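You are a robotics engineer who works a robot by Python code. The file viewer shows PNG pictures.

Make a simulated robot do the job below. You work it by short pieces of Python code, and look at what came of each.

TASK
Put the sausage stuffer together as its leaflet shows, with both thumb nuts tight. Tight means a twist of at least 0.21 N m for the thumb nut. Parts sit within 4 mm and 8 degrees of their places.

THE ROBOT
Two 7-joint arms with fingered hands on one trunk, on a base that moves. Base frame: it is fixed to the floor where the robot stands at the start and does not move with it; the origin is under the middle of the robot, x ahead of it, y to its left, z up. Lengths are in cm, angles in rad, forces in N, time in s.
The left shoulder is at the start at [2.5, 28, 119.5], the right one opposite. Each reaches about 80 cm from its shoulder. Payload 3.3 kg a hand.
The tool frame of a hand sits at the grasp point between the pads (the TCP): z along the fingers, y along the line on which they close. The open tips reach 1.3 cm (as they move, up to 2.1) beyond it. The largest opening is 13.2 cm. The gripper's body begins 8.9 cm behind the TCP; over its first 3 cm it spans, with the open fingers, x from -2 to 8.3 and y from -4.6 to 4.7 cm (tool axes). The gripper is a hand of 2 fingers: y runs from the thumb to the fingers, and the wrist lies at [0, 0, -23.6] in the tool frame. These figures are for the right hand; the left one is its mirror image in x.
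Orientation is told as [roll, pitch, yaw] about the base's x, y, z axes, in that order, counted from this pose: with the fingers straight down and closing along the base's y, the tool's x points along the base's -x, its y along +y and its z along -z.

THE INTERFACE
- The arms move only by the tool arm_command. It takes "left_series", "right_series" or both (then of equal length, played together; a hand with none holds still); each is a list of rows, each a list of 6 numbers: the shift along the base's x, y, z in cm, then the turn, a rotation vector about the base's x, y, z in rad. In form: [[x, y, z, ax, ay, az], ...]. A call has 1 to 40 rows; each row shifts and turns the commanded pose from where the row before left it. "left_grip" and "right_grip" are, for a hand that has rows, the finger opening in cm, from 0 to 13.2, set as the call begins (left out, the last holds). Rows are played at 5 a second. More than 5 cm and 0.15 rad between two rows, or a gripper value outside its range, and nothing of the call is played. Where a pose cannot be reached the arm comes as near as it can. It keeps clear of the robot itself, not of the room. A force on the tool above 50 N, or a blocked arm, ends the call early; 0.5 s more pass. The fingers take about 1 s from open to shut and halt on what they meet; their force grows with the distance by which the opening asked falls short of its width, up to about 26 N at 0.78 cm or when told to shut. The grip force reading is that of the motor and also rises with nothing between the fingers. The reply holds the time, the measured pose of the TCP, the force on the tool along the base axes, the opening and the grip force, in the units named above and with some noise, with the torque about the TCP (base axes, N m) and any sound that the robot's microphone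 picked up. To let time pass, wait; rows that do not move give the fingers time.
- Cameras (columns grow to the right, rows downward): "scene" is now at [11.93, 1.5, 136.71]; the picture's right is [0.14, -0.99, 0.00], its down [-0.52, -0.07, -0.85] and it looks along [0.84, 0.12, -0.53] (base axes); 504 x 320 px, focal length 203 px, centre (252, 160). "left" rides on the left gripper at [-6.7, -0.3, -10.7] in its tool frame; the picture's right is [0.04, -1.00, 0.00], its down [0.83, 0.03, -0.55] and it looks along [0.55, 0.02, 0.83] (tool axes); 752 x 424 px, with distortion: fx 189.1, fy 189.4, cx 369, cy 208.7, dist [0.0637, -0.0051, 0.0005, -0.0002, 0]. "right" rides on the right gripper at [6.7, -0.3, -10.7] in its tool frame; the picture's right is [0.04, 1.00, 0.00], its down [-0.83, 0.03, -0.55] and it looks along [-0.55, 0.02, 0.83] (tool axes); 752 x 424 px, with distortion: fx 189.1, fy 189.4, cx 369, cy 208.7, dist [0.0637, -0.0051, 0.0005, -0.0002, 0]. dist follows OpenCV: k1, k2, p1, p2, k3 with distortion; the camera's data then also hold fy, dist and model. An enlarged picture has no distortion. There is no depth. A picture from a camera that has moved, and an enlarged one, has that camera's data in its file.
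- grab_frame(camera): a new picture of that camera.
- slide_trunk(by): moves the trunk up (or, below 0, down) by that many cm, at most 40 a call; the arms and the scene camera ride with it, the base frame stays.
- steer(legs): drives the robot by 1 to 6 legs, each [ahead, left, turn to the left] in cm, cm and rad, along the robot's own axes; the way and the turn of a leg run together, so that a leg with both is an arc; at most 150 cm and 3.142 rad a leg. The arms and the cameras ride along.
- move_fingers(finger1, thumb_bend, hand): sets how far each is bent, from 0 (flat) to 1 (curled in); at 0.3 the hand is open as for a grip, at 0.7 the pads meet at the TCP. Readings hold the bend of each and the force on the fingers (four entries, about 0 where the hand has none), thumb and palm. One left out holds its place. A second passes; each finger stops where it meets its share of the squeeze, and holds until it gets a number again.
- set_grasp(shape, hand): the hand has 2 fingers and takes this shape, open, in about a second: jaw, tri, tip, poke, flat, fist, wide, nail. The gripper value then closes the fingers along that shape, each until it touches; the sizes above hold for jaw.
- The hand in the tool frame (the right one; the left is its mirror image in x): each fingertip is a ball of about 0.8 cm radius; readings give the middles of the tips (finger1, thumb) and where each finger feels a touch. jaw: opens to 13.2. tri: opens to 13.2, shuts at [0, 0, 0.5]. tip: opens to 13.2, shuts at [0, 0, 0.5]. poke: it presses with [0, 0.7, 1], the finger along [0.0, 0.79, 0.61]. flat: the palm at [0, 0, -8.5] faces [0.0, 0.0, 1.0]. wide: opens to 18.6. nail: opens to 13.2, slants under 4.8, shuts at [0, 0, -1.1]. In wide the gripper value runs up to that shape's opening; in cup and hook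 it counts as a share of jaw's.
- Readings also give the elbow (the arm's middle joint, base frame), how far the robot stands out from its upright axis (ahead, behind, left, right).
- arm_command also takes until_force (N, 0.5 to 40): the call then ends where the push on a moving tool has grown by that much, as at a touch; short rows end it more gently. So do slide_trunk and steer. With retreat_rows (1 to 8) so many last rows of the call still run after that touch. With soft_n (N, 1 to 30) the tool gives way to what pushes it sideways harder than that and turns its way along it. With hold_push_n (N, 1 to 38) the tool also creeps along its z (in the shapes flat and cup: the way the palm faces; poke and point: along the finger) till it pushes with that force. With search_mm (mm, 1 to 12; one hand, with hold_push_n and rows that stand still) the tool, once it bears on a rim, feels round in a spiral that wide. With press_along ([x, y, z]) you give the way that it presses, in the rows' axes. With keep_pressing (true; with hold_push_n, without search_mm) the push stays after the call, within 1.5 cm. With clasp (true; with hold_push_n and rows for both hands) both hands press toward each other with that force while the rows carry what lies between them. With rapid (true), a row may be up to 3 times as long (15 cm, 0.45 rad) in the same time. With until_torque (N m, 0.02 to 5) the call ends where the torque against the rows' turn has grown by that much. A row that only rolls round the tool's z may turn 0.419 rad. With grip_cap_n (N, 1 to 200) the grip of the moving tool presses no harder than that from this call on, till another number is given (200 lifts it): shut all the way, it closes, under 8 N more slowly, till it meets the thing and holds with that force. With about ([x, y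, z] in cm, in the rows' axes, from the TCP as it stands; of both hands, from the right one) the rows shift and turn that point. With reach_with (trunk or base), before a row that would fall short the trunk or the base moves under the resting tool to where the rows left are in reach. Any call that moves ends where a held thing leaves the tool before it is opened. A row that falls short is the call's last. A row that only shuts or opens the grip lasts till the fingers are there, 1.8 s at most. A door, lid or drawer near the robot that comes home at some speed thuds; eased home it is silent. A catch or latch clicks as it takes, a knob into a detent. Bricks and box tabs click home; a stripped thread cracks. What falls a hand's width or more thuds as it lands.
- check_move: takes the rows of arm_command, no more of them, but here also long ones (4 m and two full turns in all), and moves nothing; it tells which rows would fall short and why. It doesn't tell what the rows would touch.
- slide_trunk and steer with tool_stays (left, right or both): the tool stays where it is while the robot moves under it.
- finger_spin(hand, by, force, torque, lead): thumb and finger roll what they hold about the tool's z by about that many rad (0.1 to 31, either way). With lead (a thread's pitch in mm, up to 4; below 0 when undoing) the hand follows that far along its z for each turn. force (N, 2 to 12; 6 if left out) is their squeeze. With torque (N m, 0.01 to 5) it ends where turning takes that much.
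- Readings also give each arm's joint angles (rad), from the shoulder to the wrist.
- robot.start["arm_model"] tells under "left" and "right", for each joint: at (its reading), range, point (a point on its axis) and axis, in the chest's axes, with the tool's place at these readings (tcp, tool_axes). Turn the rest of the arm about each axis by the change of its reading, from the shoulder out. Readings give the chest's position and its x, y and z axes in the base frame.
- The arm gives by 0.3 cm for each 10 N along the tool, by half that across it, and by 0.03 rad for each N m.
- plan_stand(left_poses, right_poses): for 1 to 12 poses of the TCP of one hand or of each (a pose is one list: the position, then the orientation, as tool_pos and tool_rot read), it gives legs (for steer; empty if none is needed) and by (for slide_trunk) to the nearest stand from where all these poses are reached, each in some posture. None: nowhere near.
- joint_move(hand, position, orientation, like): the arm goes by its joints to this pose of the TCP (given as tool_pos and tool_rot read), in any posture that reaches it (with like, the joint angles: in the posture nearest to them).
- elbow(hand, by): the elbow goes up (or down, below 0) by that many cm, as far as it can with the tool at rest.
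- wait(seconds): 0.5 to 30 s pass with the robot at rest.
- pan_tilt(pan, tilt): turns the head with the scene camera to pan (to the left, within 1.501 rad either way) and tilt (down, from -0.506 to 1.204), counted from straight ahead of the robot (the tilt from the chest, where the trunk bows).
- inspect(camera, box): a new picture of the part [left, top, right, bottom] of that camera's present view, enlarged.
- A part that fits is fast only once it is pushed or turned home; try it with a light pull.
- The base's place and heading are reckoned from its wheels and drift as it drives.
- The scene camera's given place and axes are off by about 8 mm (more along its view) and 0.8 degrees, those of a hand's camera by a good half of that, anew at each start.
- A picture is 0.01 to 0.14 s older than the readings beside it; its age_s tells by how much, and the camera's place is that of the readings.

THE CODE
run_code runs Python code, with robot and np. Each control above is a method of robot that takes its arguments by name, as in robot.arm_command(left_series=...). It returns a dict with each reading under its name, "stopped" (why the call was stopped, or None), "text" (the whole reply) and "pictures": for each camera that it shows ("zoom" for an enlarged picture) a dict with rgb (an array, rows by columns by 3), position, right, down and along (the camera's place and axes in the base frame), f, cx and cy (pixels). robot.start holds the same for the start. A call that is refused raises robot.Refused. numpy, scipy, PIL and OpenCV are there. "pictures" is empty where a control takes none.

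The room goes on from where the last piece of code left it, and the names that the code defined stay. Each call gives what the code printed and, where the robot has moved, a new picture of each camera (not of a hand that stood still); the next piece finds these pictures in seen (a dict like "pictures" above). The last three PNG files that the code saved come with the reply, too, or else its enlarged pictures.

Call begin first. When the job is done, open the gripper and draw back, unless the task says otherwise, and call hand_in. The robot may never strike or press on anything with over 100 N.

Request:
begin()

```text
The code runs in /workdir/runs/start0.
t: 0.0
left_tool_pos: [31.57, 26.16, 122.73]
left_tool_rot: [-0.002, 0.002, 0.001]
left_ft_force: [-0.5, -0.1, -0.6]
left_moment: [0.01, 0.01, -0.02]
left_width: 13.19
left_grasp_force: 0.2
left_shape: jaw
left_bend: [0.3, 0.3]
left_finger forces: [0.0, 0.0, 0.1, 0.0, 0.0, 0.0]
left_fingertips: [[0.0, 7.45, 0.47], [0.08, -7.5, 0.53]]
left_joint angles: [2.953, 0.262, -2.417, 1.616, -1.463, 1.232, -2.328]
left_elbow: [10.6, 33.66, 146.98]
right_tool_pos: [27.92, -4.85, 117.05]
right_tool_rot: [0.001, 0.002, 0.001]
right_ft_force: [0.1, 0.3, -0.6]
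right_moment: [0.0, -0.01, 0.02]
right_width: 13.22
right_grasp_force: 0.0
right_shape: jaw
right_bend: [0.3, 0.3]
right_finger forces: [0.0, 0.0, 0.0, 0.0, 0.0, 0.0]
right_fingertips: [[0.02, 7.42, 0.52], [-0.04, -7.38, 0.48]]
right_joint angles: [2.585, -0.016, -1.662, 1.567, -1.461, 0.986, 1.593]
right_elbow: [18.73, -24.7, 143.68]
trunk travel left (down, up): [-47.6, 28.5]
robot x, y, heading: [-0.07, 0.01, 0.003]
stands out: [40.7, 28.0, 40.9, 33.2]
chest position: [0.82, 0.05, 119.34]
chest axes: [[0.9996, 0.0, -0.0283], [0.0, 1.0, -0.0008], [0.0283, 0.0008, 0.9996]]
head pan, tilt: [0.14, 0.555]
at 0 s; pictures: scene, right, left
```

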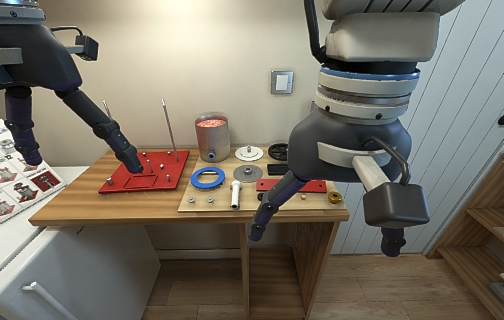

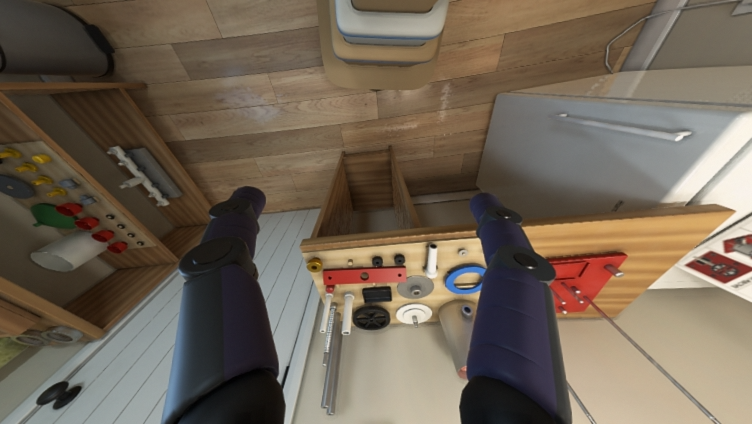

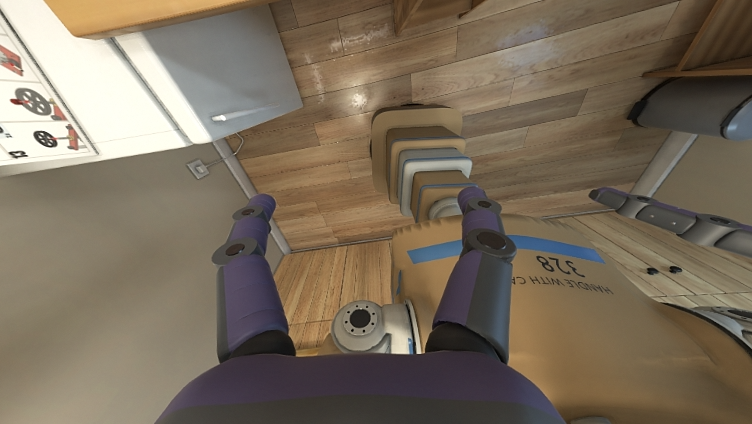

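```python
print(robot.start.keys())
print(robot.start['arm_model'])
r=robot.inspect(camera='scene', box=[80,90,360,230])
print(r['text'])
r=robot.inspect(camera='scene', box=[0,110,120,230])
```

```text
dict_keys(['stopped', 'text', 't', 'left_tool_pos', 'left_tool_rot', 'left_ft_force', 'left_moment', 'left_width', 'left_grasp_force', 'left_shape', 'left_bend', 'left_finger forces', 'left_fingertips', 'left_joint angles', 'left_elbow', 'right_tool_pos', 'right_tool_rot', 'right_ft_force', 'right_moment', 'right_width', 'right_grasp_force', 'right_shape', 'right_bend', 'right_finger forces', 'right_fingertips', 'right_joint angles', 'right_elbow', 'trunk travel left (down, up)', 'robot x, y, heading', 'stands out', 'chest position', 'chest axes', 'head pan, tilt', 'pictures', 'arm_model'])
{'left': {'at': [2.9538, 0.26128, -2.41711, 1.61652, -1.46206, 1.23238, -2.32792], 'range': [[-1.15192, 2.96706], [-0.40143, 2.56563], [-2.56563, 2.56563], [0.03491, 2.51327], [-1.46608, 1.46608], [-2.00713, 2.00713], [-3.00197, 3.00197]], 'point': [[1.67, 21.32, 0.11], [1.67, 27.92, 0.11], [3.22, 30.17, 8.41], [9.02, 33.61, 27.85], [24.64, 21.36, 30.28], [29.56, 25.95, 28.08], [29.73, 25.95, 22.58]], 'axis': [[0.0, -1.0, -0.0008], [-0.9829, -0.0002, 0.1839], [-0.1777, -0.2576, -0.9498], [0.6158, 0.7237, -0.3115], [-0.2126, -0.228, -0.9502], [-0.6874, 0.726, -0.0204], [-0.03, -0.0003, 0.9995]], 'slides': [False, False, False, False, False, False, False], 'tcp': [30.27, 25.96, 4.45], 'tool_axes': [[-0.9995, -0.0012, -0.03], [-0.0012, 1.0, 0.0003], [0.03, 0.0003, -0.9995]]}, 'right': {'at': [2.58413, -0.01588, -1.66208, 1.56713, -1.46084, 0.98629, 1.59279], 'range': [[-1.15192, 2.96706], [-0.40143, 2.56563], [-2.56563, 2.56563], [0.03491, 2.51327], [-1.46608, 1.46608], [-2.00713, 2.00713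], [-3.00197, 3.00197]], 'point': [[1.67, -21.52, 0.07], [1.67, -28.12, 0.07], [6.27, -27.99, 7.49], [17.2, -24.86, 24.65], [20.1, -5.11, 25.91], [26.12, -4.97, 22.19], [26.28, -4.97, 16.69]], 'axis': [[0.0, -1.0, -0.0008], [0.8501, 0.0005, -0.5267], [0.5266, 0.0151, 0.85], [-0.8473, 0.0906, 0.5233], [0.5263, 0.0115, 0.8502], [-0.0225, 0.9997, 0.0003], [0.03, 0.001, -0.9995]], 'slides': [False, False, False, False, False, False, False], 'tcp': [26.82, -4.95, -1.44], 'tool_axes': [[-0.9995, -0.0004, -0.03], [-0.0004, 1.0, 0.001], [0.03, 0.001, -0.9995]]}}
1.80 times; it has an f, cx and cy of its own
at 0 s; pictures: 002_zoom.png, 003_zoom.png
```

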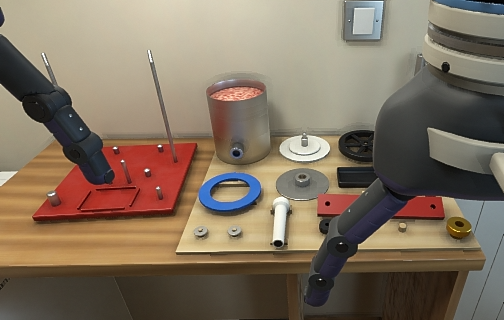

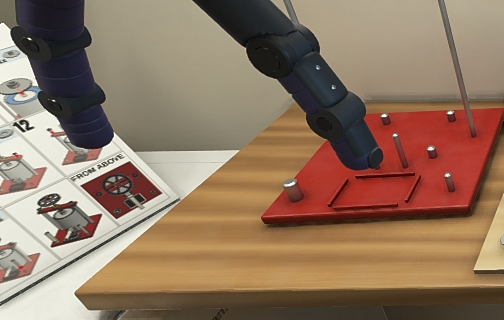

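```python
r=robot.pan_tilt(pan=0.95, tilt=0.5)
print(r['text'])
```

```text
t: 1.5
left_tool_pos: [31.53, 26.15, 122.7]
left_tool_rot: [-0.002, 0.002, 0.001]
left_ft_force: [-0.1, 0.4, -0.3]
left_moment: [0.02, -0.02, -0.02]
left_width: 13.19
left_grasp_force: 0.0
left_shape: jaw
left_bend: [0.3, 0.3]
left_finger forces: [0.0, 0.0, 0.0, 0.0, 0.0, 0.1]
left_fingertips: [[0.0, 7.45, 0.47], [0.08, -7.5, 0.53]]
left_joint angles: [2.953, 0.264, -2.416, 1.618, -1.463, 1.232, -2.327]
left_elbow: [10.78, 34.05, 147.24]
right_tool_pos: [27.92, -4.84, 117.05]
right_tool_rot: [0.0, 0.002, 0.001]
right_ft_force: [-0.1, 0.3, 0.5]
right_moment: [0.0, 0.01, 0.03]
right_width: 13.22
right_grasp_force: 0.0
right_shape: jaw
right_bend: [0.3, 0.3]
right_finger forces: [0.0, 0.0, 0.1, 0.1, 0.1, 0.0]
right_fingertips: [[0.02, 7.42, 0.52], [-0.04, -7.38, 0.48]]
right_joint angles: [2.585, -0.017, -1.663, 1.566, -1.463, 0.988, 1.59]
right_elbow: [18.78, -24.72, 143.68]
trunk travel left (down, up): [-47.6, 28.5]
robot x, y, heading: [-0.07, 0.01, 0.003]
stands out: [40.7, 28.0, 41.0, 33.2]
chest position: [0.82, 0.05, 119.34]
chest axes: [[0.9996, 0.0, -0.0283], [0.0, 1.0, -0.0009], [0.0283, 0.0009, 0.9996]]
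head pan, tilt: [0.948, 0.497]
at 2 s; pictures: scene
```

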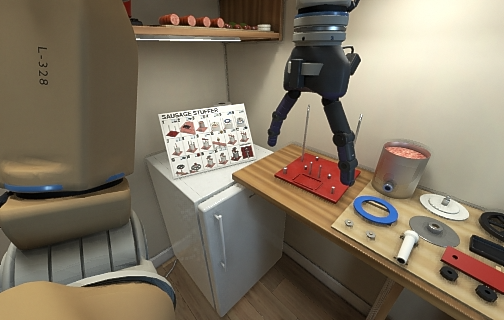

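```python
r=robot.inspect(camera='scene', box=[150,98,266,182])
print(r['text'])
r=robot.inspect(camera='scene', box=[155,105,215,150])
print(r['text'])
r=robot.inspect(camera='scene', box=[195,100,260,145])
print(r['text']); print({k:v for k,v in r['pictures']['zoom'].items() if k!='rgb'}, r['pictures']['zoom']['rgb'].shape)
```

```text
3.81 times; it has an f, cx and cy of its own
7.11 times; it has an f, cx and cy of its own
7.11 times; it has an f, cx and cy of its own
{'position': array([  8.02,   8.27, 137.29]), 'right': array([ 0.8124, -0.5832, -0.0017]), 'down': array([-0.2807, -0.3884, -0.8777]), 'along': array([ 0.5112,  0.7135, -0.4792]), 'f': 1446.0, 'cx': 426.2, 'cy': 426.7, 'age_s': 0.037} (320, 504, 3)
at 2 s; pictures: 006_zoom.png, 007_zoom.png, 008_zoom.png
```

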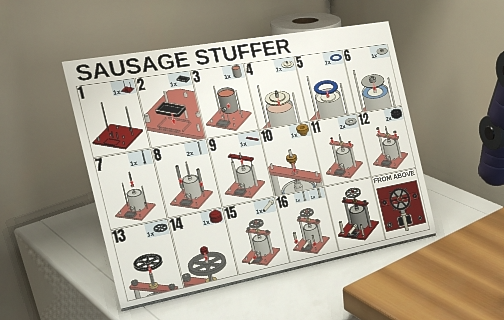

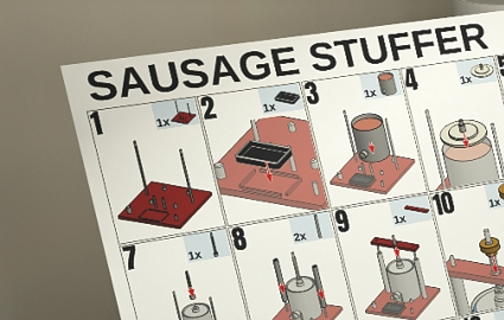

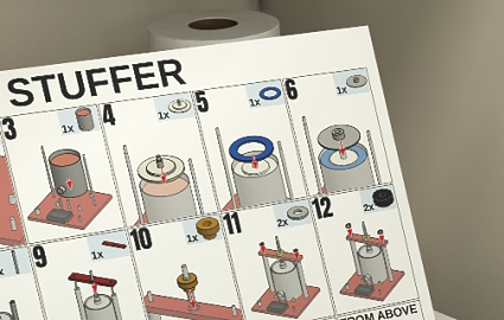

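```python
import cv2, pickle, time
from PIL import Image
from scipy.spatial.transform import Rotation as Rot
np.set_printoptions(precision=2, suppress=True, linewidth=160)
def ray(p,u,v):
    fx=p['f']; fy=p.get('fy',fx)
    if p.get('dist') is not None:
        K=np.array([[fx,0,p['cx']],[0,fy,p['cy']],[0,0,1.]])
        x,y=cv2.undistortPoints(np.array([[[u,v]]],float),K,np.array(p['dist'],float))[0,0]
    else:
        x,y=(u-p['cx'])/fx,(v-p['cy'])/fy
    d=np.array(p['right'])*x+np.array(p['down'])*y+np.array(p['along'])
    return np.array(p['position'],float), d/np.linalg.norm(d)
def onz(p,u,v,z):
    o,d=ray(p,u,v); return o+d*(z-o[2])/d[2]
def proj(p,P):
    q=np.array(P,float)-p['position']
    x,y,z=q@p['right'],q@p['down'],q@p['along']
    x/=z;y/=z
    if p.get('dist') is not None:
        k1,k2,p1,p2,k3=p['dist']; r2=x*x+y*y; k=1+k1*r2+k2*r2*r2+k3*r2**3
        x,y=x*k+2*p1*x*y+p2*(r2+2*x*x), y*k+p1*(r2+2*y*y)+2*p2*x*y
    return np.array([p['f']*x+p['cx'],p.get('fy',p['f'])*y+p['cy']])
def tri(obs):
    A=np.zeros((3,3));b=np.zeros(3);R=[]
    for p,u,v in obs:
        o,d=ray(p,u,v);M=np.eye(3)-np.outer(d,d);A+=M;b+=M@o;R.append((o,M))
    X=np.linalg.solve(A,b)
    return X,[round(float(np.linalg.norm(M@(X-o))),2) for o,M in R]
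def meta(p): return {k:v for k,v in p.items() if k!='rgb'}
S0=robot.start['pictures']
print(meta(S0['right']))
print(tri([(S0['scene'],335,197),(S0['right'],315,265)]))
print(tri([(S0['scene'],29,220),(S0['right'],733,210)]))
print(tri([(S0['scene'],349,213),(S0['right'],301,243)]))
print(tri([(S0['scene'],207,177),(S0['right'],466,279)]))
r=robot.inspect(camera='scene', box=[160,135,225,180])
r=robot.inspect(camera='scene', box=[200,128,265,172])
```

```text
{'position': array([ 21.21,  -5.16, 127.91]), 'right': array([-0.04,  1.  , -0.  ]), 'down': array([0.83, 0.04, 0.55]), 'along': array([ 0.55,  0.02, -0.83]), 'f': 189.1, 'cx': 369.0, 'cy': 208.7, 'fy': 189.4, 'dist': array([ 0.06, -0.01,  0.  , -0.  ,  0.  ]), 'model': 'radial', 'age_s': 0.041}
(array([ 70.1 , -20.23,  87.22]), [0.09, 0.09])
(array([42.53, 69.75, 91.57]), [0.15, 0.15])
(array([ 52.24, -18.69,  96.76]), [0.66, 0.66])
(array([72.42, 27.74, 89.08]), [0.13, 0.13])
at 2 s; pictures: 009_zoom.png, 010_zoom.png
```

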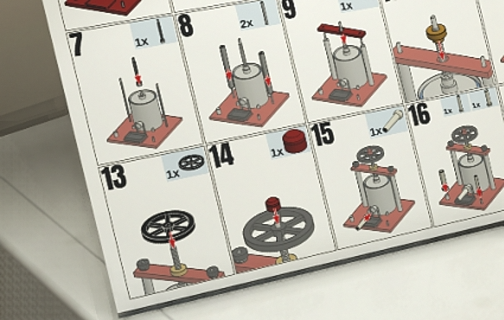

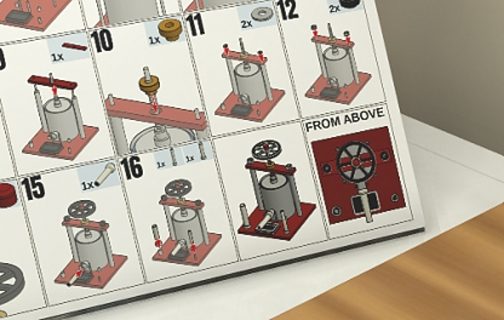

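```python
P_leaf0=robot.grab_frame(camera='scene')['pictures']['scene']
r=robot.pan_tilt(pan=0.2, tilt=0.6)
A0=r['pictures']['scene'] if r['pictures'] else robot.grab_frame(camera='scene')['pictures']['scene']
r=robot.slide_trunk(by=20)
print(r['text'])
r=robot.arm_command(right_series=[[-1,-4,0,0,0,0]]*6,left_series=[[-0.5,4,0,0,0,0]]*6)
print(r['text'])
```

```text
t: 6.0
left_tool_pos: [31.69, 26.32, 142.82]
left_tool_rot: [-0.002, 0.002, 0.001]
left_ft_force: [0.6, 0.1, 0.7]
left_moment: [0.04, -0.02, -0.01]
left_width: 13.19
left_grasp_force: 0.1
left_shape: jaw
left_bend: [0.3, 0.3]
left_finger forces: [0.1, 0.1, 0.0, 0.0, 0.0, 0.0]
left_fingertips: [[0.0, 7.45, 0.47], [0.08, -7.5, 0.53]]
left_joint angles: [2.946, 0.23, -2.484, 1.613, -1.375, 1.264, -2.304]
left_elbow: [9.58, 33.07, 166.99]
right_tool_pos: [28.06, -4.66, 137.02]
right_tool_rot: [0.0, 0.002, 0.001]
right_ft_force: [-0.1, -0.7, 0.3]
right_moment: [-0.02, 0.01, 0.0]
right_width: 13.22
right_grasp_force: 0.1
right_shape: jaw
right_bend: [0.3, 0.3]
right_finger forces: [0.1, 0.0, 0.1, 0.0, 0.0, 0.0]
right_fingertips: [[0.02, 7.42, 0.52], [-0.04, -7.38, 0.48]]
right_joint angles: [2.56, -0.026, -1.682, 1.541, -1.466, 0.991, 1.564]
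right_elbow: [18.17, -24.52, 163.5]
trunk travel left (down, up): [-67.6, 8.5]
robot x, y, heading: [-0.07, 0.01, 0.003]
stands out: [40.8, 28.0, 40.1, 33.2]
chest position: [0.51, 0.16, 139.34]
chest axes: [[1.0, 0.0, -0.0039], [0.0, 1.0, -0.0009], [0.0039, 0.0009, 1.0]]
head pan, tilt: [0.202, 0.6]
t: 7.5
left_tool_pos: [31.01, 30.14, 142.82]
left_tool_rot: [-0.002, 0.002, 0.001]
left_ft_force: [0.0, 0.0, 0.2]
left_moment: [0.02, 0.01, 0.01]
left_width: 13.19
left_grasp_force: 0.0
left_shape: jaw
left_bend: [0.3, 0.3]
left_finger forces: [0.0, 0.0, 0.0, 0.0, 0.1, 0.1]
left_fingertips: [[0.0, 7.45, 0.47], [0.08, -7.5, 0.53]]
left_joint angles: [2.974, 0.283, -2.574, 1.623, -1.433, 1.241, -2.452]
left_elbow: [9.22, 34.9, 167.21]
left hand out of reach, approached as far as the arm can: row 2 (row 2: joint 1, 3, 5 at its end (1 is at the shoulder); short by 3.9 cm and 0.0 rad)
right_tool_pos: [25.85, -12.95, 137.07]
right_tool_rot: [0.0, 0.002, 0.001]
right_ft_force: [0.5, -0.3, 1.5]
right_moment: [-0.01, -0.01, -0.01]
right_width: 13.22
right_grasp_force: 0.0
right_shape: jaw
right_bend: [0.3, 0.3]
right_finger forces: [0.0, 0.0, 0.1, 0.0, 0.0, 0.0]
right_fingertips: [[0.02, 7.42, 0.52], [-0.04, -7.38, 0.48]]
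right_joint angles: [2.705, 0.276, -1.803, 1.929, -1.223, 1.047, 1.714]
right_elbow: [14.68, -32.91, 165.13]
left joints allow a turn about the tool's z of: [0.524, -5.411]
right joints allow a turn about the tool's z of: [1.222, -4.887]
trunk travel left (down, up): [-67.6, 8.5]
robot x, y, heading: [-0.07, 0.01, 0.003]
stands out: [40.2, 28.0, 41.7, 38.9]
chest position: [0.35, 0.1, 139.38]
chest axes: [[1.0, 0.0, -0.0034], [0.0, 1.0, -0.0003], [0.0034, 0.0003, 1.0]]
head pan, tilt: [0.202, 0.6]
at 8 s; pictures: scene, right, left
```

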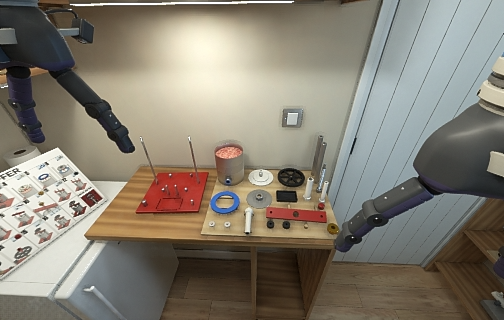

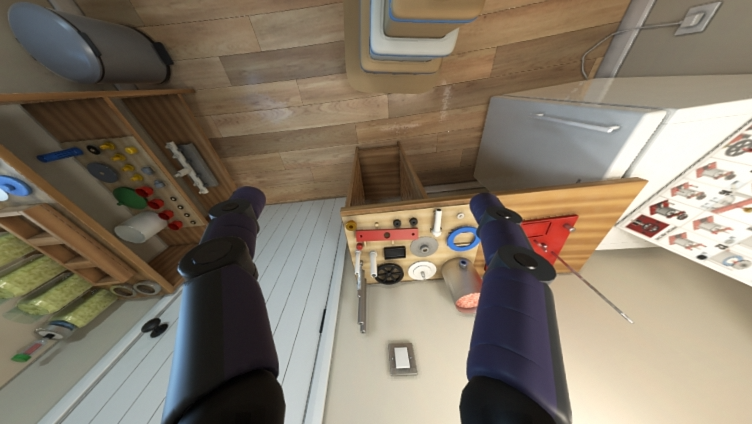

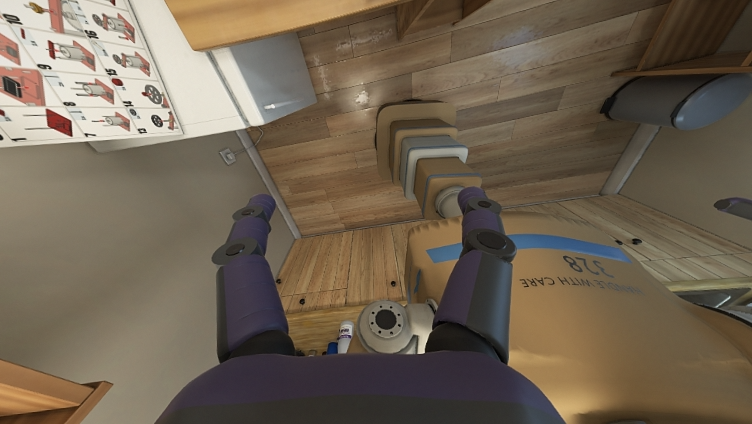

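```python
A1=seen['scene']; R1=seen['right']
Z1=robot.inspect(camera='scene', box=[195,130,345,240])['pictures']['zoom']
Z2=robot.inspect(camera='scene', box=[110,130,230,220])['pictures']['zoom']
r=robot.pan_tilt(pan=0.2, tilt=0.0)
```

```text
at 9 s; pictures: scene, 017_zoom.png, 018_zoom.png
```

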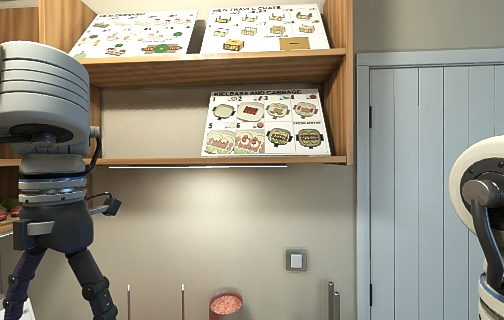

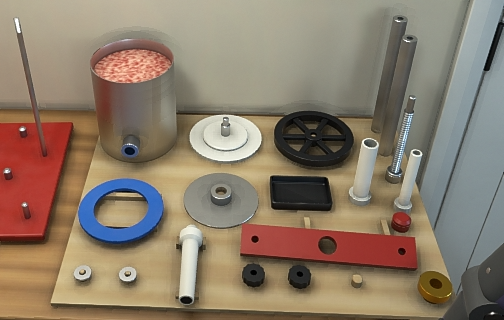

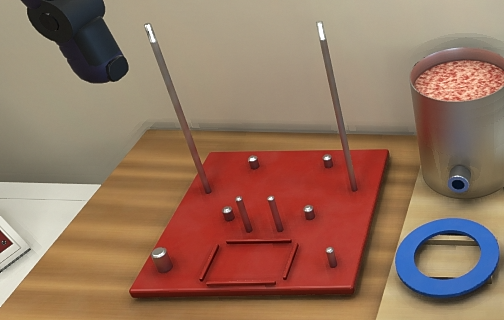

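```python
U1=seen['scene']
def save(p,name,scale=1,crop=None):
    im=p['rgb'] if isinstance(p,dict) else p
    if crop is not None: im=im[crop[1]:crop[3],crop[0]:crop[2]]
    im=cv2.resize(np.ascontiguousarray(im),None,fx=scale,fy=scale,interpolation=cv2.INTER_CUBIC)
    Image.fromarray(im).save(name)
r=robot.slide_trunk(by=-25)
U0=robot.grab_frame(camera='scene')['pictures']['scene']
save(U0,'u0.png')
robot.pan_tilt(pan=0.2, tilt=0.45)
A2=robot.grab_frame(camera='scene')['pictures']['scene']
print(meta(A2))
```

```text
{'position': array([ 12.57,   2.1 , 132.97]), 'right': array([ 0.2 , -0.98, -0.  ]), 'down': array([-0.43, -0.09, -0.9 ]), 'along': array([ 0.88,  0.18, -0.44]), 'f': 203.3, 'cx': 252.0, 'cy': 160.0, 'age_s': 0.028}
at 14 s; pictures: scene, right, left, u0.png
```

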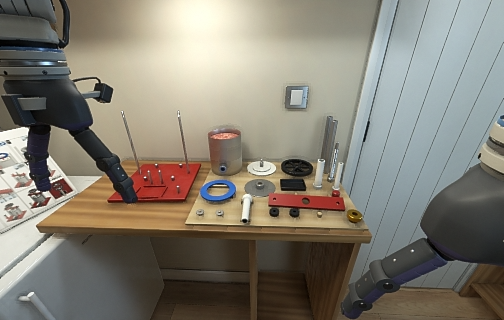

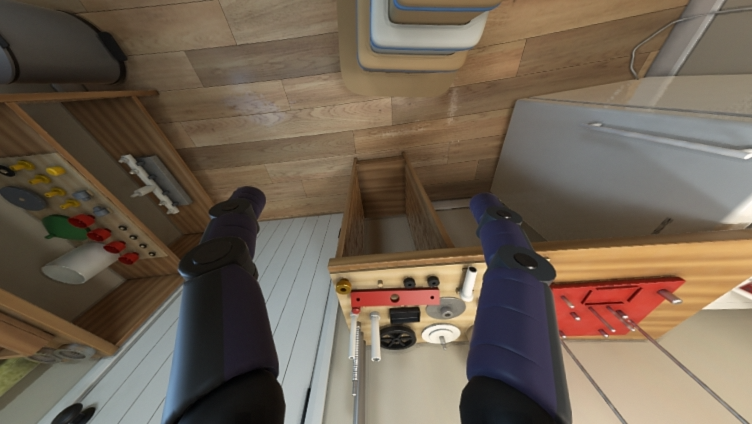

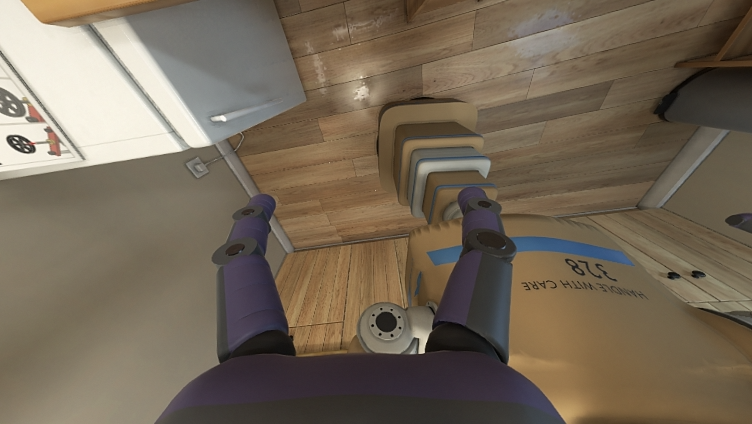

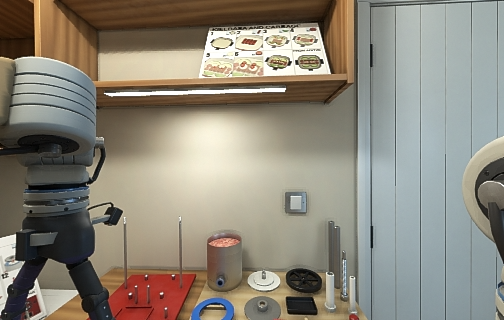

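```python
print('shelf front right bottom',tri([(U1,346,163),(U0,347,81)]))
print('shelf back',onz(U0,329,102,156))
print('light right',tri([(U1,287,166),(U0,286,89)]))
print('switch',tri([(U1,296,260),(U0,296,202)]))
print('rodL top',tri([(A1,141,138),(A2,122,112),(U0,125,218)]))
print('rodR top',tri([(A1,190,137),(A2,179,111),(U0,180,217)]))
print('table FL',tri([(A1,85,235),(A2,37,226)]))
print('brass',tri([(A1,333,228),(A2,355,215)]))
print('board FL',tri([(A1,201,234),(A2,186,222)]))
print('plate FL',tri([(A1,136,212),(A2,108,201)]))
print('plate FR',tri([(A1,199,211),(A2,185,199)]))
print('plate BR',tri([(A1,208,172),(A2,199,164)]))
print('leaflet',tri([(A1,108,201),(P_leaf0,255,158)]))
print('leaflet top right',tri([(A1,58,148),(P_leaf0,244,103)]))
print('table FR',onz(A2,371,235,86))
```

```text
shelf front right bottom (array([ 78.43, -13.72, 161.27]), [0.02, 0.02])
shelf back [ 81.34  -9.03 156.  ]
light right (array([ 78.72,   4.34, 160.22]), [0.15, 0.15])
switch (array([ 99.07,   1.07, 119.85]), [0.01, 0.01])
rodL top (array([ 73.37,  60.57, 116.95]), [0.1, 0.31, 0.4])
rodR top (array([ 77.56,  41.36, 117.24]), [0.07, 0.12, 0.06])
table FL (array([44.74, 73.99, 88.78]), [0.11, 0.11])
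brass (array([ 63.79, -17.93,  92.69]), [0.07, 0.07])
board FL (array([52.38, 29.57, 91.53]), [0.05, 0.05])
plate FL (array([57.55, 61.01, 90.33]), [0.09, 0.09])
plate FR (array([62.26, 34.89, 91.63]), [0.16, 0.16])
plate BR (array([87.97, 41.51, 91.21]), [0.42, 0.42])
leaflet (array([59.57, 76.68, 91.4 ]), [0.66, 0.66])
leaflet top right (array([ 63.83,  92.57, 113.98]), [0.15, 0.15])
table FR [ 63.8  -23.87  86.  ]
at 14 s; pictures: none, as the robot has not moved
```

```python
AM=robot.start['arm_model']
def fk(hand,q,full=False):
    m=AM[hand]; Rr=np.eye(3); t=np.zeros(3); pts=[]
    for i in range(7):
        a=np.array(m['axis'][i]); a=a/np.linalg.norm(a); p=np.array(m['point'][i])
        pts.append(Rr@p+t)
        Ri=Rot.from_rotvec(a*(q[i]-m['at'][i])).as_matrix()
        t=t+Rr@(p-Ri@p); Rr=Rr@Ri
    P=Rr@np.array(m['tcp'])+t; A=Rr@np.array(m['tool_axes']).T
    return (P,A,pts) if full else (P,A)
R0=np.diag([-1.,1,-1])
def rpy2R(rpy): return Rot.from_euler('xyz',rpy).as_matrix()@R0
def R2rpy(R): return Rot.from_matrix(R@R0.T).as_euler('xyz')
def state(): return robot.wait(seconds=0.5)
s=state()
C=np.array(s['chest axes']).T; cp=np.array(s['chest position'])
for h in ('left','right'):
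    P,A=fk(h,s[h+'_joint angles']); print(cp+C@P, s[h+'_tool_pos'], R2rpy(C@A))
for p in ([75,50,95],[75,50,125],[88,10,92],[88,-10,100],[64,-18,92]):
    print(p, robot.plan_stand(right_poses=[p+[0,0,0.16]])['text'])
    print(p, robot.plan_stand(left_poses=[p+[0,0,0.16]])['text'])
```

```text
[ 31.78  30.02 116.96] [32.17, 30.21, 116.61] [0.   0.03 0.  ]
[ 25.38 -13.07 112.51] [25.71, -12.81, 112.24] [ 0.  0. -0.]
[75, 50, 95] legs: [[22.5, 30.0, 0.0], [0.0, 0.0, 1.047]]
by: 0.0
[75, 50, 95] legs: [[22.5, 15.0, 0.0], [0.0, 0.0, -0.262]]
by: 0.0
[75, 50, 125] legs: [[22.5, 30.0, 0.0], [0.0, 0.0, 1.047]]
by: 20.0
[75, 50, 125] legs: [[22.5, 15.0, 0.0], [0.0, 0.0, -0.262]]
by: 30.0
[88, 10, 92] legs: [[30.0, 30.0, 0.0], [0.0, 0.0, 0.524]]
by: 0.0
[88, 10, 92] legs: [[30.0, -22.5, 0.0], [0.0, 0.0, -0.524]]
by: 0.0
[88, -10, 100] legs: [[22.5, 0.0, 0.0], [0.0, 0.0, 1.047]]
by: 0.0
[88, -10, 100] legs: [[30.0, -22.5, 0.0], [0.0, 0.0, -0.524]]
by: 0.0
[64, -18, 92] legs: [[22.5, 0.0, 0.0]]
by: 0.0
[64, -18, 92] legs: [[22.5, -22.5, 0.0]]
by: 0.0
at 14 s; pictures: scene
```

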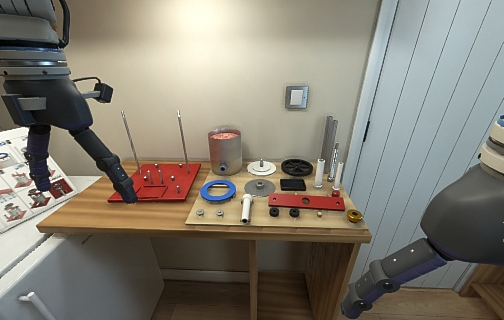

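```python
L=robot.grab_frame(camera='left')['pictures']['left']; Rr_=robot.grab_frame(camera='right')['pictures']['right']
for z in (5,15,25):
    print(z,[onz(L,u,v,z) for u,v in [(380,100),(477,100),(378,170)]],[onz(Rr_,u,v,z) for u,v in [(342,92),(445,95)]])
print('cab',[onz(Rr_,u,v,0) for u,v in [(355,158),(404,154)]])
print('fridge',[onz(Rr_,u,v,0) for u,v in [(516,99),(487,195)]], onz(L,305,100,0))
robot.pan_tilt(pan=0.3, tilt=1.15)
```

```text
5 [array([25.64, 24.26,  5.  ]), array([ 22.69, -28.84,   5.  ]), array([-15.61,  25.77,   5.  ])] [array([ 24.46, -27.32,   5.  ]), array([23.88, 26.63,  5.  ])]
15 [array([26.75, 24.72, 15.  ]), array([ 24.04, -24.03,  15.  ]), array([-11.13,  26.11,  15.  ])] [array([ 23.99, -26.12,  15.  ]), array([23.46, 23.25, 15.  ])]
25 [array([27.85, 25.18, 25.  ]), array([ 25.39, -19.22,  25.  ]), array([-6.64, 26.45, 25.  ])] [array([ 23.52, -24.93,  25.  ]), array([23.04, 19.88, 25.  ])]
cab [array([ 60.53, -20.96,   0.  ]), array([56.61, 10.9 ,  0.  ])]
fridge [array([25.42, 66.76,  0.  ]), array([84.54, 75.11, -0.  ])] [26.45 67.19  0.  ]
at 16 s; pictures: scene
```

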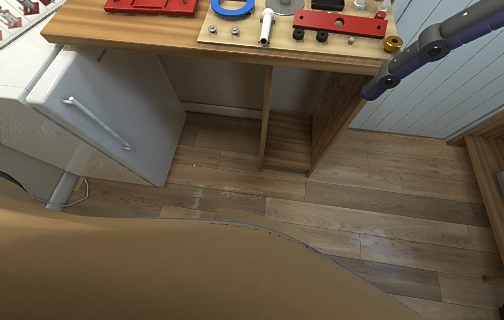

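```python
def brief(r,hands=('left','right')):
    out=[]
    if r.get('stopped'): out.append('STOPPED: %s'%r['stopped'])
    for h in hands:
        out.append('%s pos %s rot %s F %s M %s w %.2f g %.1f'%(h,r[h+'_tool_pos'],r[h+'_tool_rot'],r[h+'_ft_force'],r[h+'_moment'],r[h+'_width'],r[h+'_grasp_force']))
    known=('t:','left_','right_','trunk travel','robot x','stands out','chest','head pan','left joints allow','right joints allow')
    for l in r['text'].split('\n'):
        if not l.startswith(known): out.append('  >> '+l)
    print('\n'.join(out))
r=robot.slide_trunk(by=15)
r=robot.steer(legs=[[0,0,0.16],[22,15,0]])
print(r['text'])
r=robot.pan_tilt(pan=0.0, tilt=0.75)
```

```text
t: 21.3
left_tool_pos: [46.46, 52.93, 131.38]
left_tool_rot: [0.001, 0.035, 0.163]
left_ft_force: [0.6, -0.9, 0.0]
left_moment: [-0.03, -0.01, -0.02]
left_width: 13.19
left_grasp_force: 0.1
left_shape: jaw
left_bend: [0.3, 0.3]
left_finger forces: [0.1, 0.1, 0.1, 0.0, 0.0, 0.1]
left_fingertips: [[0.0, 7.45, 0.47], [0.08, -7.5, 0.53]]
left_joint angles: [2.909, 0.286, -2.555, 1.592, -1.463, 1.216, -2.471]
left_elbow: [24.9, 54.27, 156.66]
right_tool_pos: [46.85, 9.43, 127.21]
right_tool_rot: [-0.001, 0.004, 0.157]
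right_ft_force: [0.0, 0.2, 0.5]
right_moment: [-0.02, 0.0, 0.01]
right_width: 13.22
right_grasp_force: 0.0
right_shape: jaw
right_bend: [0.3, 0.3]
right_finger forces: [0.0, 0.1, 0.0, 0.0, 0.0, 0.0]
right_fingertips: [[0.02, 7.42, 0.52], [-0.04, -7.38, 0.48]]
right_joint angles: [2.581, 0.276, -1.618, 1.89, -1.463, 0.988, 1.648]
right_elbow: [42.09, -12.13, 153.76]
trunk travel left (down, up): [-57.6, 18.5]
robot x, y, heading: [19.7, 18.03, 0.161]
stands out: [41.8, 30.9, 41.9, 38.1]
chest position: [20.06, 18.28, 129.5]
chest axes: [[0.9875, 0.1574, -0.0104], [-0.1574, 0.9875, -0.0008], [0.0102, 0.0024, 0.9999]]
head pan, tilt: [0.3, 1.15]
at 23 s; pictures: scene, right, left
```

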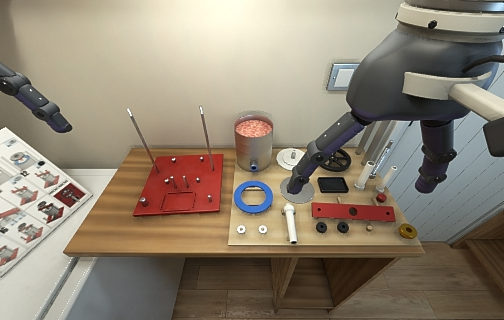

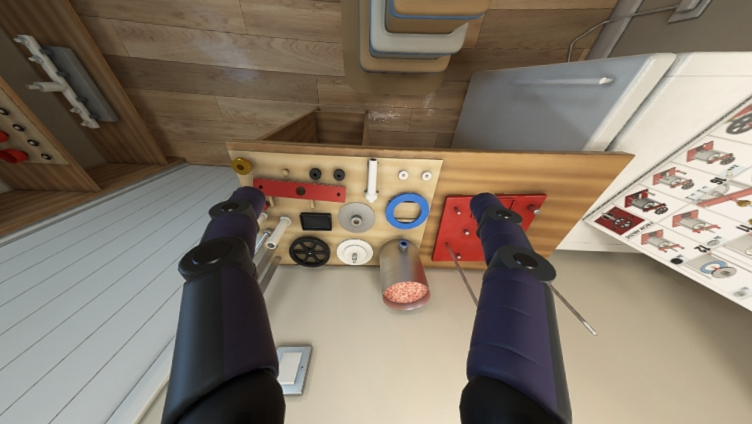

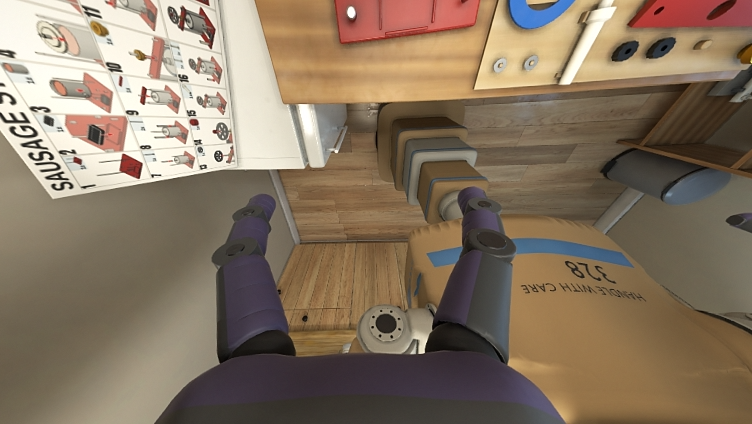

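```python
B1=seen['scene']; BR1=seen['right']; BL1=seen['left']
r=robot.pan_tilt(pan=1.05, tilt=0.65)
```

```text
at 24 s; pictures: scene
```

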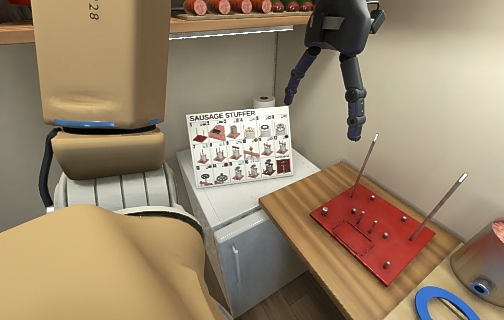

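```python
P_leaf1=seen['scene']
TL=tri([(P_leaf0,156,113),(P_leaf1,184,114),(BL1,52,198)]);print(TL)
BL=tri([(P_leaf0,174,179),(P_leaf1,199,191),(BL1,238,166)]);print(BL)
TR=tri([(P_leaf0,244,103),(P_leaf1,289,106),(A1,58,148)]);print(TR)
BRc=tri([(P_leaf0,255,159),(P_leaf1,293,176),(A1,108,202)]);print(BRc)
print('shelf',tri([(P_leaf0,279,37),(P_leaf1,312,22)]))
s=state()
print(robot.check_move(left_series=[[0,0,0,0,0,-1.4]])['text'])
```

```text
(array([ 26.04, 107.56, 111.17]), [0.79, 0.36, 1.14])
(array([24.4 , 90.84, 85.3 ]), [0.68, 0.74, 0.12])
(array([ 65.46,  94.85, 113.35]), [0.25, 0.58, 0.52])
(array([63.44, 82.03, 87.04]), [0.68, 0.69, 1.02])
shelf (array([ 39.12,  45.43, 142.02]), [3.22, 3.22])
left hand would fall short: row 1 (row 1: joint 3, 7 at its end (1 is at the shoulder); short by 0.1 cm and 0.82 rad; another posture of the arm reaches the last pose; with reach_with the robot looks for a place from which the rows are in reach)
left fingertips at the last pose, as now bent (base frame): [[53.2, 55.3, 131.1], [39.1, 50.4, 131.1]]
at 25 s; pictures: scene
```

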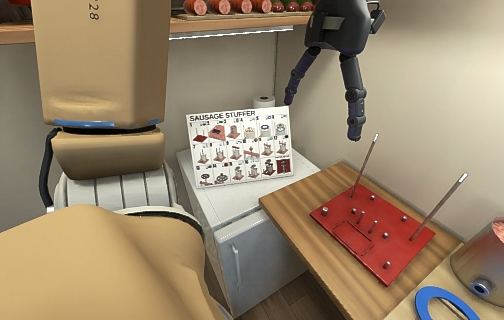

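```python
from scipy.optimize import least_squares
LAST={'s':s}
def upd(r):
    if 'left_tool_pos' in r: LAST['s']=r
    return r
def st(): return LAST['s']
def pose(h,s=None):
    s=s or st(); return np.array(s[h+'_tool_pos'],float), rpy2R(s[h+'_tool_rot'])
def ik(h,P,R,s=None,n=12,seed=0,q0=None,dz=0):
    s=s or st(); C=np.array(s['chest axes']).T; cp=np.array(s['chest position'])+[0,0,dz]
    Pc=C.T@(np.array(P,float)-cp); Rc=C.T@R
    rg=np.array(AM[h]['range']); mid=rg.mean(1); half=(rg[:,1]-rg[:,0])/2
    def f(q):
        p,a=fk(h,q)
        return np.r_[(p-Pc), 30*Rot.from_matrix(a@Rc.T).as_rotvec(), 0.15*((q-mid)/half)**3]
    rs=np.random.RandomState(seed); sols=[]
    for i in range(n):
        x0=mid+half*rs.uniform(-.7,.7,7) if (q0 is None or i>0) else np.clip(q0,rg[:,0]+.01,rg[:,1]-.01)
        o=least_squares(f,x0,bounds=(rg[:,0],rg[:,1]),max_nfev=80)
        e=np.linalg.norm(o.fun[:6])
        if e<0.15 and not any(np.abs(o.x-q).max()<0.3 for q,_,_ in sols):
            pts=fk(h,o.x,True)[2]
            sols.append((o.x,float(np.min(half-np.abs(o.x-mid))),cp+C@pts[3]))
    return sorted(sols,key=lambda t:-t[1])
def Rz(a): return Rot.from_rotvec([0,0,a]).as_matrix()
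def Ry(a): return Rot.from_rotvec([0,a,0]).as_matrix()
def Rx(a): return Rot.from_rotvec([a,0,0]).as_matrix()
TH=0.16
for h,P,yaw in [('left',[60,52,125],TH),('left',[60,52,125],TH+np.pi),('right',[62,0,125],TH),('right',[62,0,125],TH+np.pi)]:
    print(h,yaw)
    for q,m,e in ik(h,P,Rz(yaw)@R0,n=8): print('  ',q,round(m,2),e)
```

```text
left 0.16
left 3.3015926535897933
right 0.16
   [ 2.64  0.24 -2.41  1.52 -1.22  1.03  1.01] 0.16 [ 42.41 -11.87 153.39]
   [ 2.68 -0.34  2.57  1.51  1.24  1.02  2.33] 0.0 [ 39.23   1.04 153.27]
right 3.3015926535897933
   [ 2.65  0.24 -2.42  1.53 -1.19  1.04 -2.12] 0.14 [ 42.22 -11.79 153.53]
at 25 s; pictures: none, as the robot has not moved
```

```python
t0=time.time()
for dz in (0,18):
  for h,P,yaw in [('left',[60,52,125],TH),('left',[60,52,100],TH),('right',[62,0,125],TH),('right',[62,0,100],TH)]:
    print(dz,h,P,yaw)
    for q,m,e in ik(h,P,Rz(yaw)@R0,n=10,dz=dz,q0=st()[h+'_joint angles']): print('  ',q,round(m,2),e)
print(time.time()-t0)
```

```text
0 left [60, 52, 125] 0.16
0 left [60, 52, 100] 0.16
   [ 1.92  0.41 -2.21  1.42 -1.13  0.38 -2.14] 0.34 [ 41.79  59.66 137.08]
0 right [62, 0, 125] 0.16
   [ 2.64  0.24 -2.41  1.52 -1.22  1.03  1.01] 0.16 [ 42.41 -11.87 153.39]
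   [ 2.68 -0.34  2.57  1.51  1.24  1.02  2.33] 0.0 [ 39.23   1.04 153.27]
0 right [62, 0, 100] 0.16
   [ 1.96  0.49 -2.14  1.79 -1.13  0.25  1.26] 0.33 [ 52.87 -16.74 137.97]
18 left [60, 52, 125] 0.16
   [ 2.12  0.38 -2.28  1.44 -1.15  0.55 -2.14] 0.29 [ 40.24  58.61 160.08]
18 left [60, 52, 100] 0.16
   [ 1.39  0.33 -2.06  1.   -1.01  0.13 -2.39] 0.46 [ 43.27  57.22 140.73]
   [ 0.53 -0.02 -0.14  1.15  0.52 -1.69  1.19] 0.32 [ 34.02  47.82 123.6 ]
   [ 0.5  -0.01 -0.05  1.2   0.13 -1.7   1.49] 0.31 [ 33.3   48.16 123.14]
   [ 1.28 -0.39  1.76  0.91  1.16 -0.04 -0.54] 0.02 [ 44.7   41.94 138.65]
18 right [62, 0, 125] 0.16
   [ 2.17  0.47 -2.17  1.81 -1.15  0.44  1.27] 0.32 [ 50.63 -16.67 161.18]
18 right [62, 0, 100] 0.16
   [ 1.35  0.45 -1.93  1.4  -1.09 -0.13  0.95] 0.38 [ 53.61 -15.39 140.17]
   [ 0.29  0.01 -0.19  1.53  0.25 -1.81 -1.64] 0.2 [ 36.41  -7.36 120.12]
15.05087161064148
at 25 s; pictures: none, as the robot has not moved
```

```python
def rows_to(P0,R0_,P1,R1,step=3.0,astep=0.12,nmin=1):
    d=np.array(P1,float)-P0; rv=Rot.from_matrix(R1@R0_.T).as_rotvec()
    n=int(max(nmin,np.ceil(np.linalg.norm(d)/step),np.ceil(np.linalg.norm(rv)/astep)))
    return [list(map(float,np.r_[d/n,rv/n]))]*n
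def cmd(h,rows,grip=None,**kw):
    a={h+'_series':[list(map(float,x)) for x in rows]}
    if grip is not None: a[h+'_grip']=float(grip)
    return upd(robot.arm_command(**a,**kw))
def chk(h,P,R=None,frm=None):
    P0,Ra=pose(h); R=Ra if R is None else R
    return robot.check_move(**{h+'_series':rows_to(P0,Ra,P,R,step=5,astep=.15)[:40]})['text']
def goto(h,P,R=None,step=3.0,astep=0.12,grip=None,**kw):
    P0,Ra=pose(h); R=Ra if R is None else R
    rows=rows_to(P0,Ra,P,R,step,astep)
    while rows:
        r=cmd(h,rows[:40],grip,**kw); rows=rows[40:]
        if r['stopped'] or 'out of reach' in r['text']: break
    return r
upd(robot.slide_trunk(by=12)); brief(st())
Rl=Rx(0.85)@Rz(0.16)@R0
print(chk('left',[48,70,120],Rl))
for q,m,e in ik('left',[48,70,120],Rl,n=8,q0=st()['left_joint angles']): print('  ',q,round(m,2),e)
```

```text
left pos [46.48, 53.01, 143.39] rot [-0.001, 0.034, 0.162] F [0.9, -0.3, -0.4] M [-0.01, 0.0, 0.03] w 13.19 g 0.0
right pos [46.89, 9.48, 139.15] rot [-0.001, 0.002, 0.159] F [-0.6, -0.5, 1.0] M [-0.03, 0.02, 0.01] w 13.22 g 0.0
left hand would fall short: row 6 (row 6: joint 3, 5 at its end (1 is at the shoulder); short by 1.0 cm and 0.035 rad; the last pose is in reach with the trunk moved by -45.0 cm; with reach_with the robot looks for a place from which the rows are in reach)
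left fingertips at the last pose, as now bent (base frame): [[46.5, 75.0, 125.4], [48.9, 65.3, 114.3]]
at 27 s; pictures: scene, right, left
```

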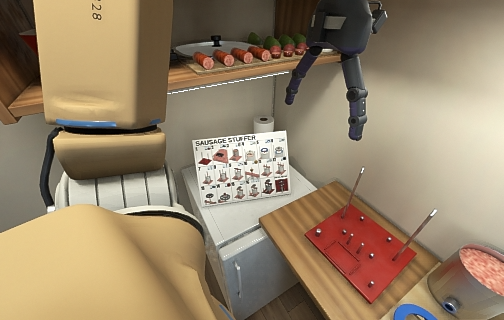

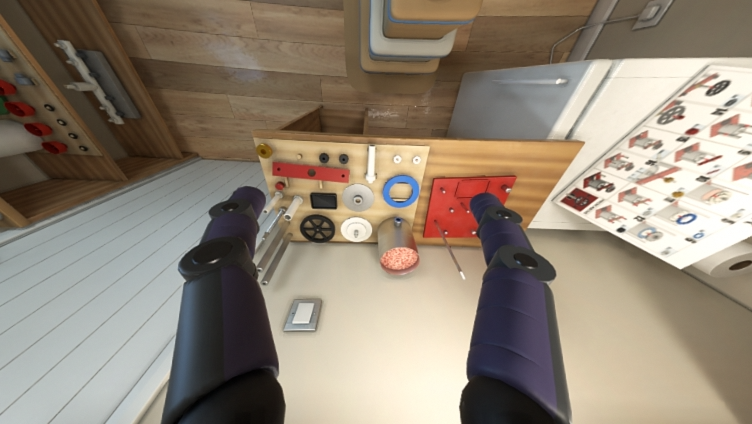

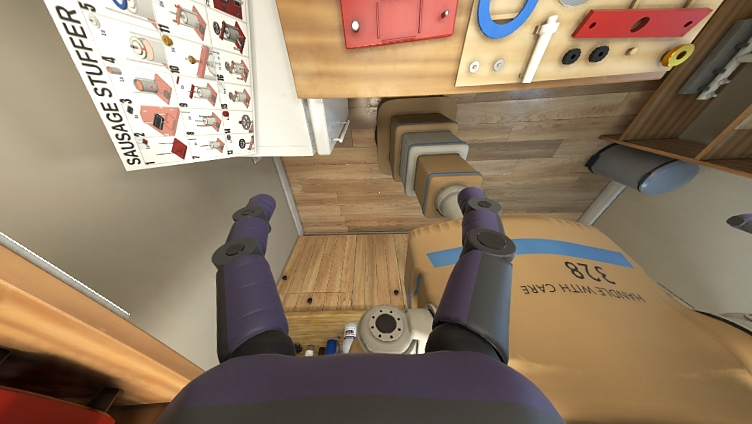

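```python
S_=seen['scene']; L_=seen['left']
print('light',tri([(S_,167,92),(P_leaf1,170,36),(L_,128,316)]))
for P,Rl in [([50,70,116],Rz(0.16)@R0),([50,70,116],Rx(0.3)@Rz(0.16)@R0),([50,70,116],Rx(0.4)@Ry(-0.4)@Rz(0.16)@R0),([50,72,116],Rx(0.6)@Ry(-0.6)@Rz(0.16)@R0),([50,70,116],Rx(0.3)@Ry(-0.3)@Rz(-0.3)@R0)]:
    print(chk('left',P,Rl))
```

```text
light (array([ 24.23,  80.26, 140.82]), [1.86, 1.71, 0.28])
every row is in reach
left fingertips at the last pose, as now bent (base frame): [[48.5, 77.2, 115.7], [50.9, 62.4, 115.7]]
every row is in reach
left fingertips at the last pose, as now bent (base frame): [[48.5, 77.0, 117.9], [50.9, 62.9, 113.5]]
every row is in reach
left fingertips at the last pose, as now bent (base frame): [[48.8, 76.9, 118.2], [51.0, 63.0, 113.3]]
every row is in reach
left fingertips at the last pose, as now bent (base frame): [[49.0, 78.4, 119.5], [51.0, 65.6, 112.2]]
every row is in reach
left fingertips at the last pose, as now bent (base frame): [[51.9, 76.5, 118.5], [47.7, 63.3, 113.0]]
at 27 s; pictures: scene
```

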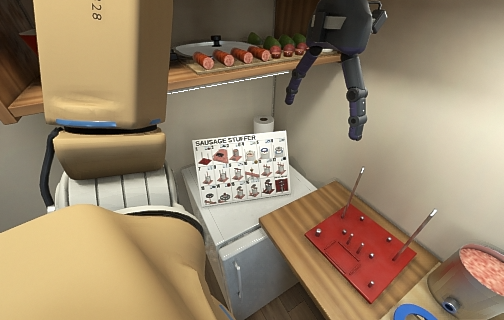

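```python
def plane(p,a,b):
    o,d1=ray(p,*a);_,d2=ray(p,*b);n=np.cross(d1,d2);return o,n/np.linalg.norm(n)
def hit(p,u,v,pl):
    o,d=ray(p,u,v);return o+d*((pl[0]-o)@pl[1])/(d@pl[1])
pl=plane(L_,(0,235),(128,316))
print(hit(S_,167,92,pl),hit(S_,283,72,pl),hit(P_leaf1,170,36,pl),hit(P_leaf1,305,27,pl))
pl=plane(P_leaf1,(170,36),(305,27))
print(hit(S_,167,92,pl),hit(S_,283,72,pl))
pl=plane(P_leaf1,(170,32),(305,22))
print('front',hit(S_,167,90,pl),hit(S_,290,66,pl))
```

```text
[ 22.57  74.91 142.8 ] [ 50.74  75.21 144.29] [ 25.93  80.03 140.78] [ 61.33  83.88 141.16]
[ 22.32  82.33 140.48] [ 57.94  88.18 140.67]
front [ 22.47  81.35 141.26] [ 61.43  90.11 141.78]
at 27 s; pictures: none, as the robot has not moved
```

```python
r=goto('left',[47,56,128],Rx(0.3)@Ry(-0.3)@Rz(0.16)@R0); brief(r,['left']); print(r['left_elbow'])
r=goto('left',[50,72,116],Rx(0.6)@Ry(-0.6)@Rz(0.16)@R0); brief(r,['left']); print(r['left_elbow'])
```

```text
left pos [46.79, 55.9, 128.22] rot [0.262, -0.334, 0.071] F [0.6, -0.2, 0.7] M [-0.02, 0.03, 0.0] w 13.19 g 0.0
[26.57, 62.89, 163.62]
left pos [47.5, 59.53, 125.57] rot [0.343, -0.39, 0.011] F [0.3, -0.5, 0.1] M [0.01, 0.0, 0.0] w 13.19 g 0.1
  >> left hand out of reach, approached as far as the arm can: row 2 (row 2: joint 3, 4 at its end (1 is at the shoulder); short by 1.1 cm and 0.035 rad)
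[26.41, 61.88, 163.96]
at 30 s; pictures: scene, left
```

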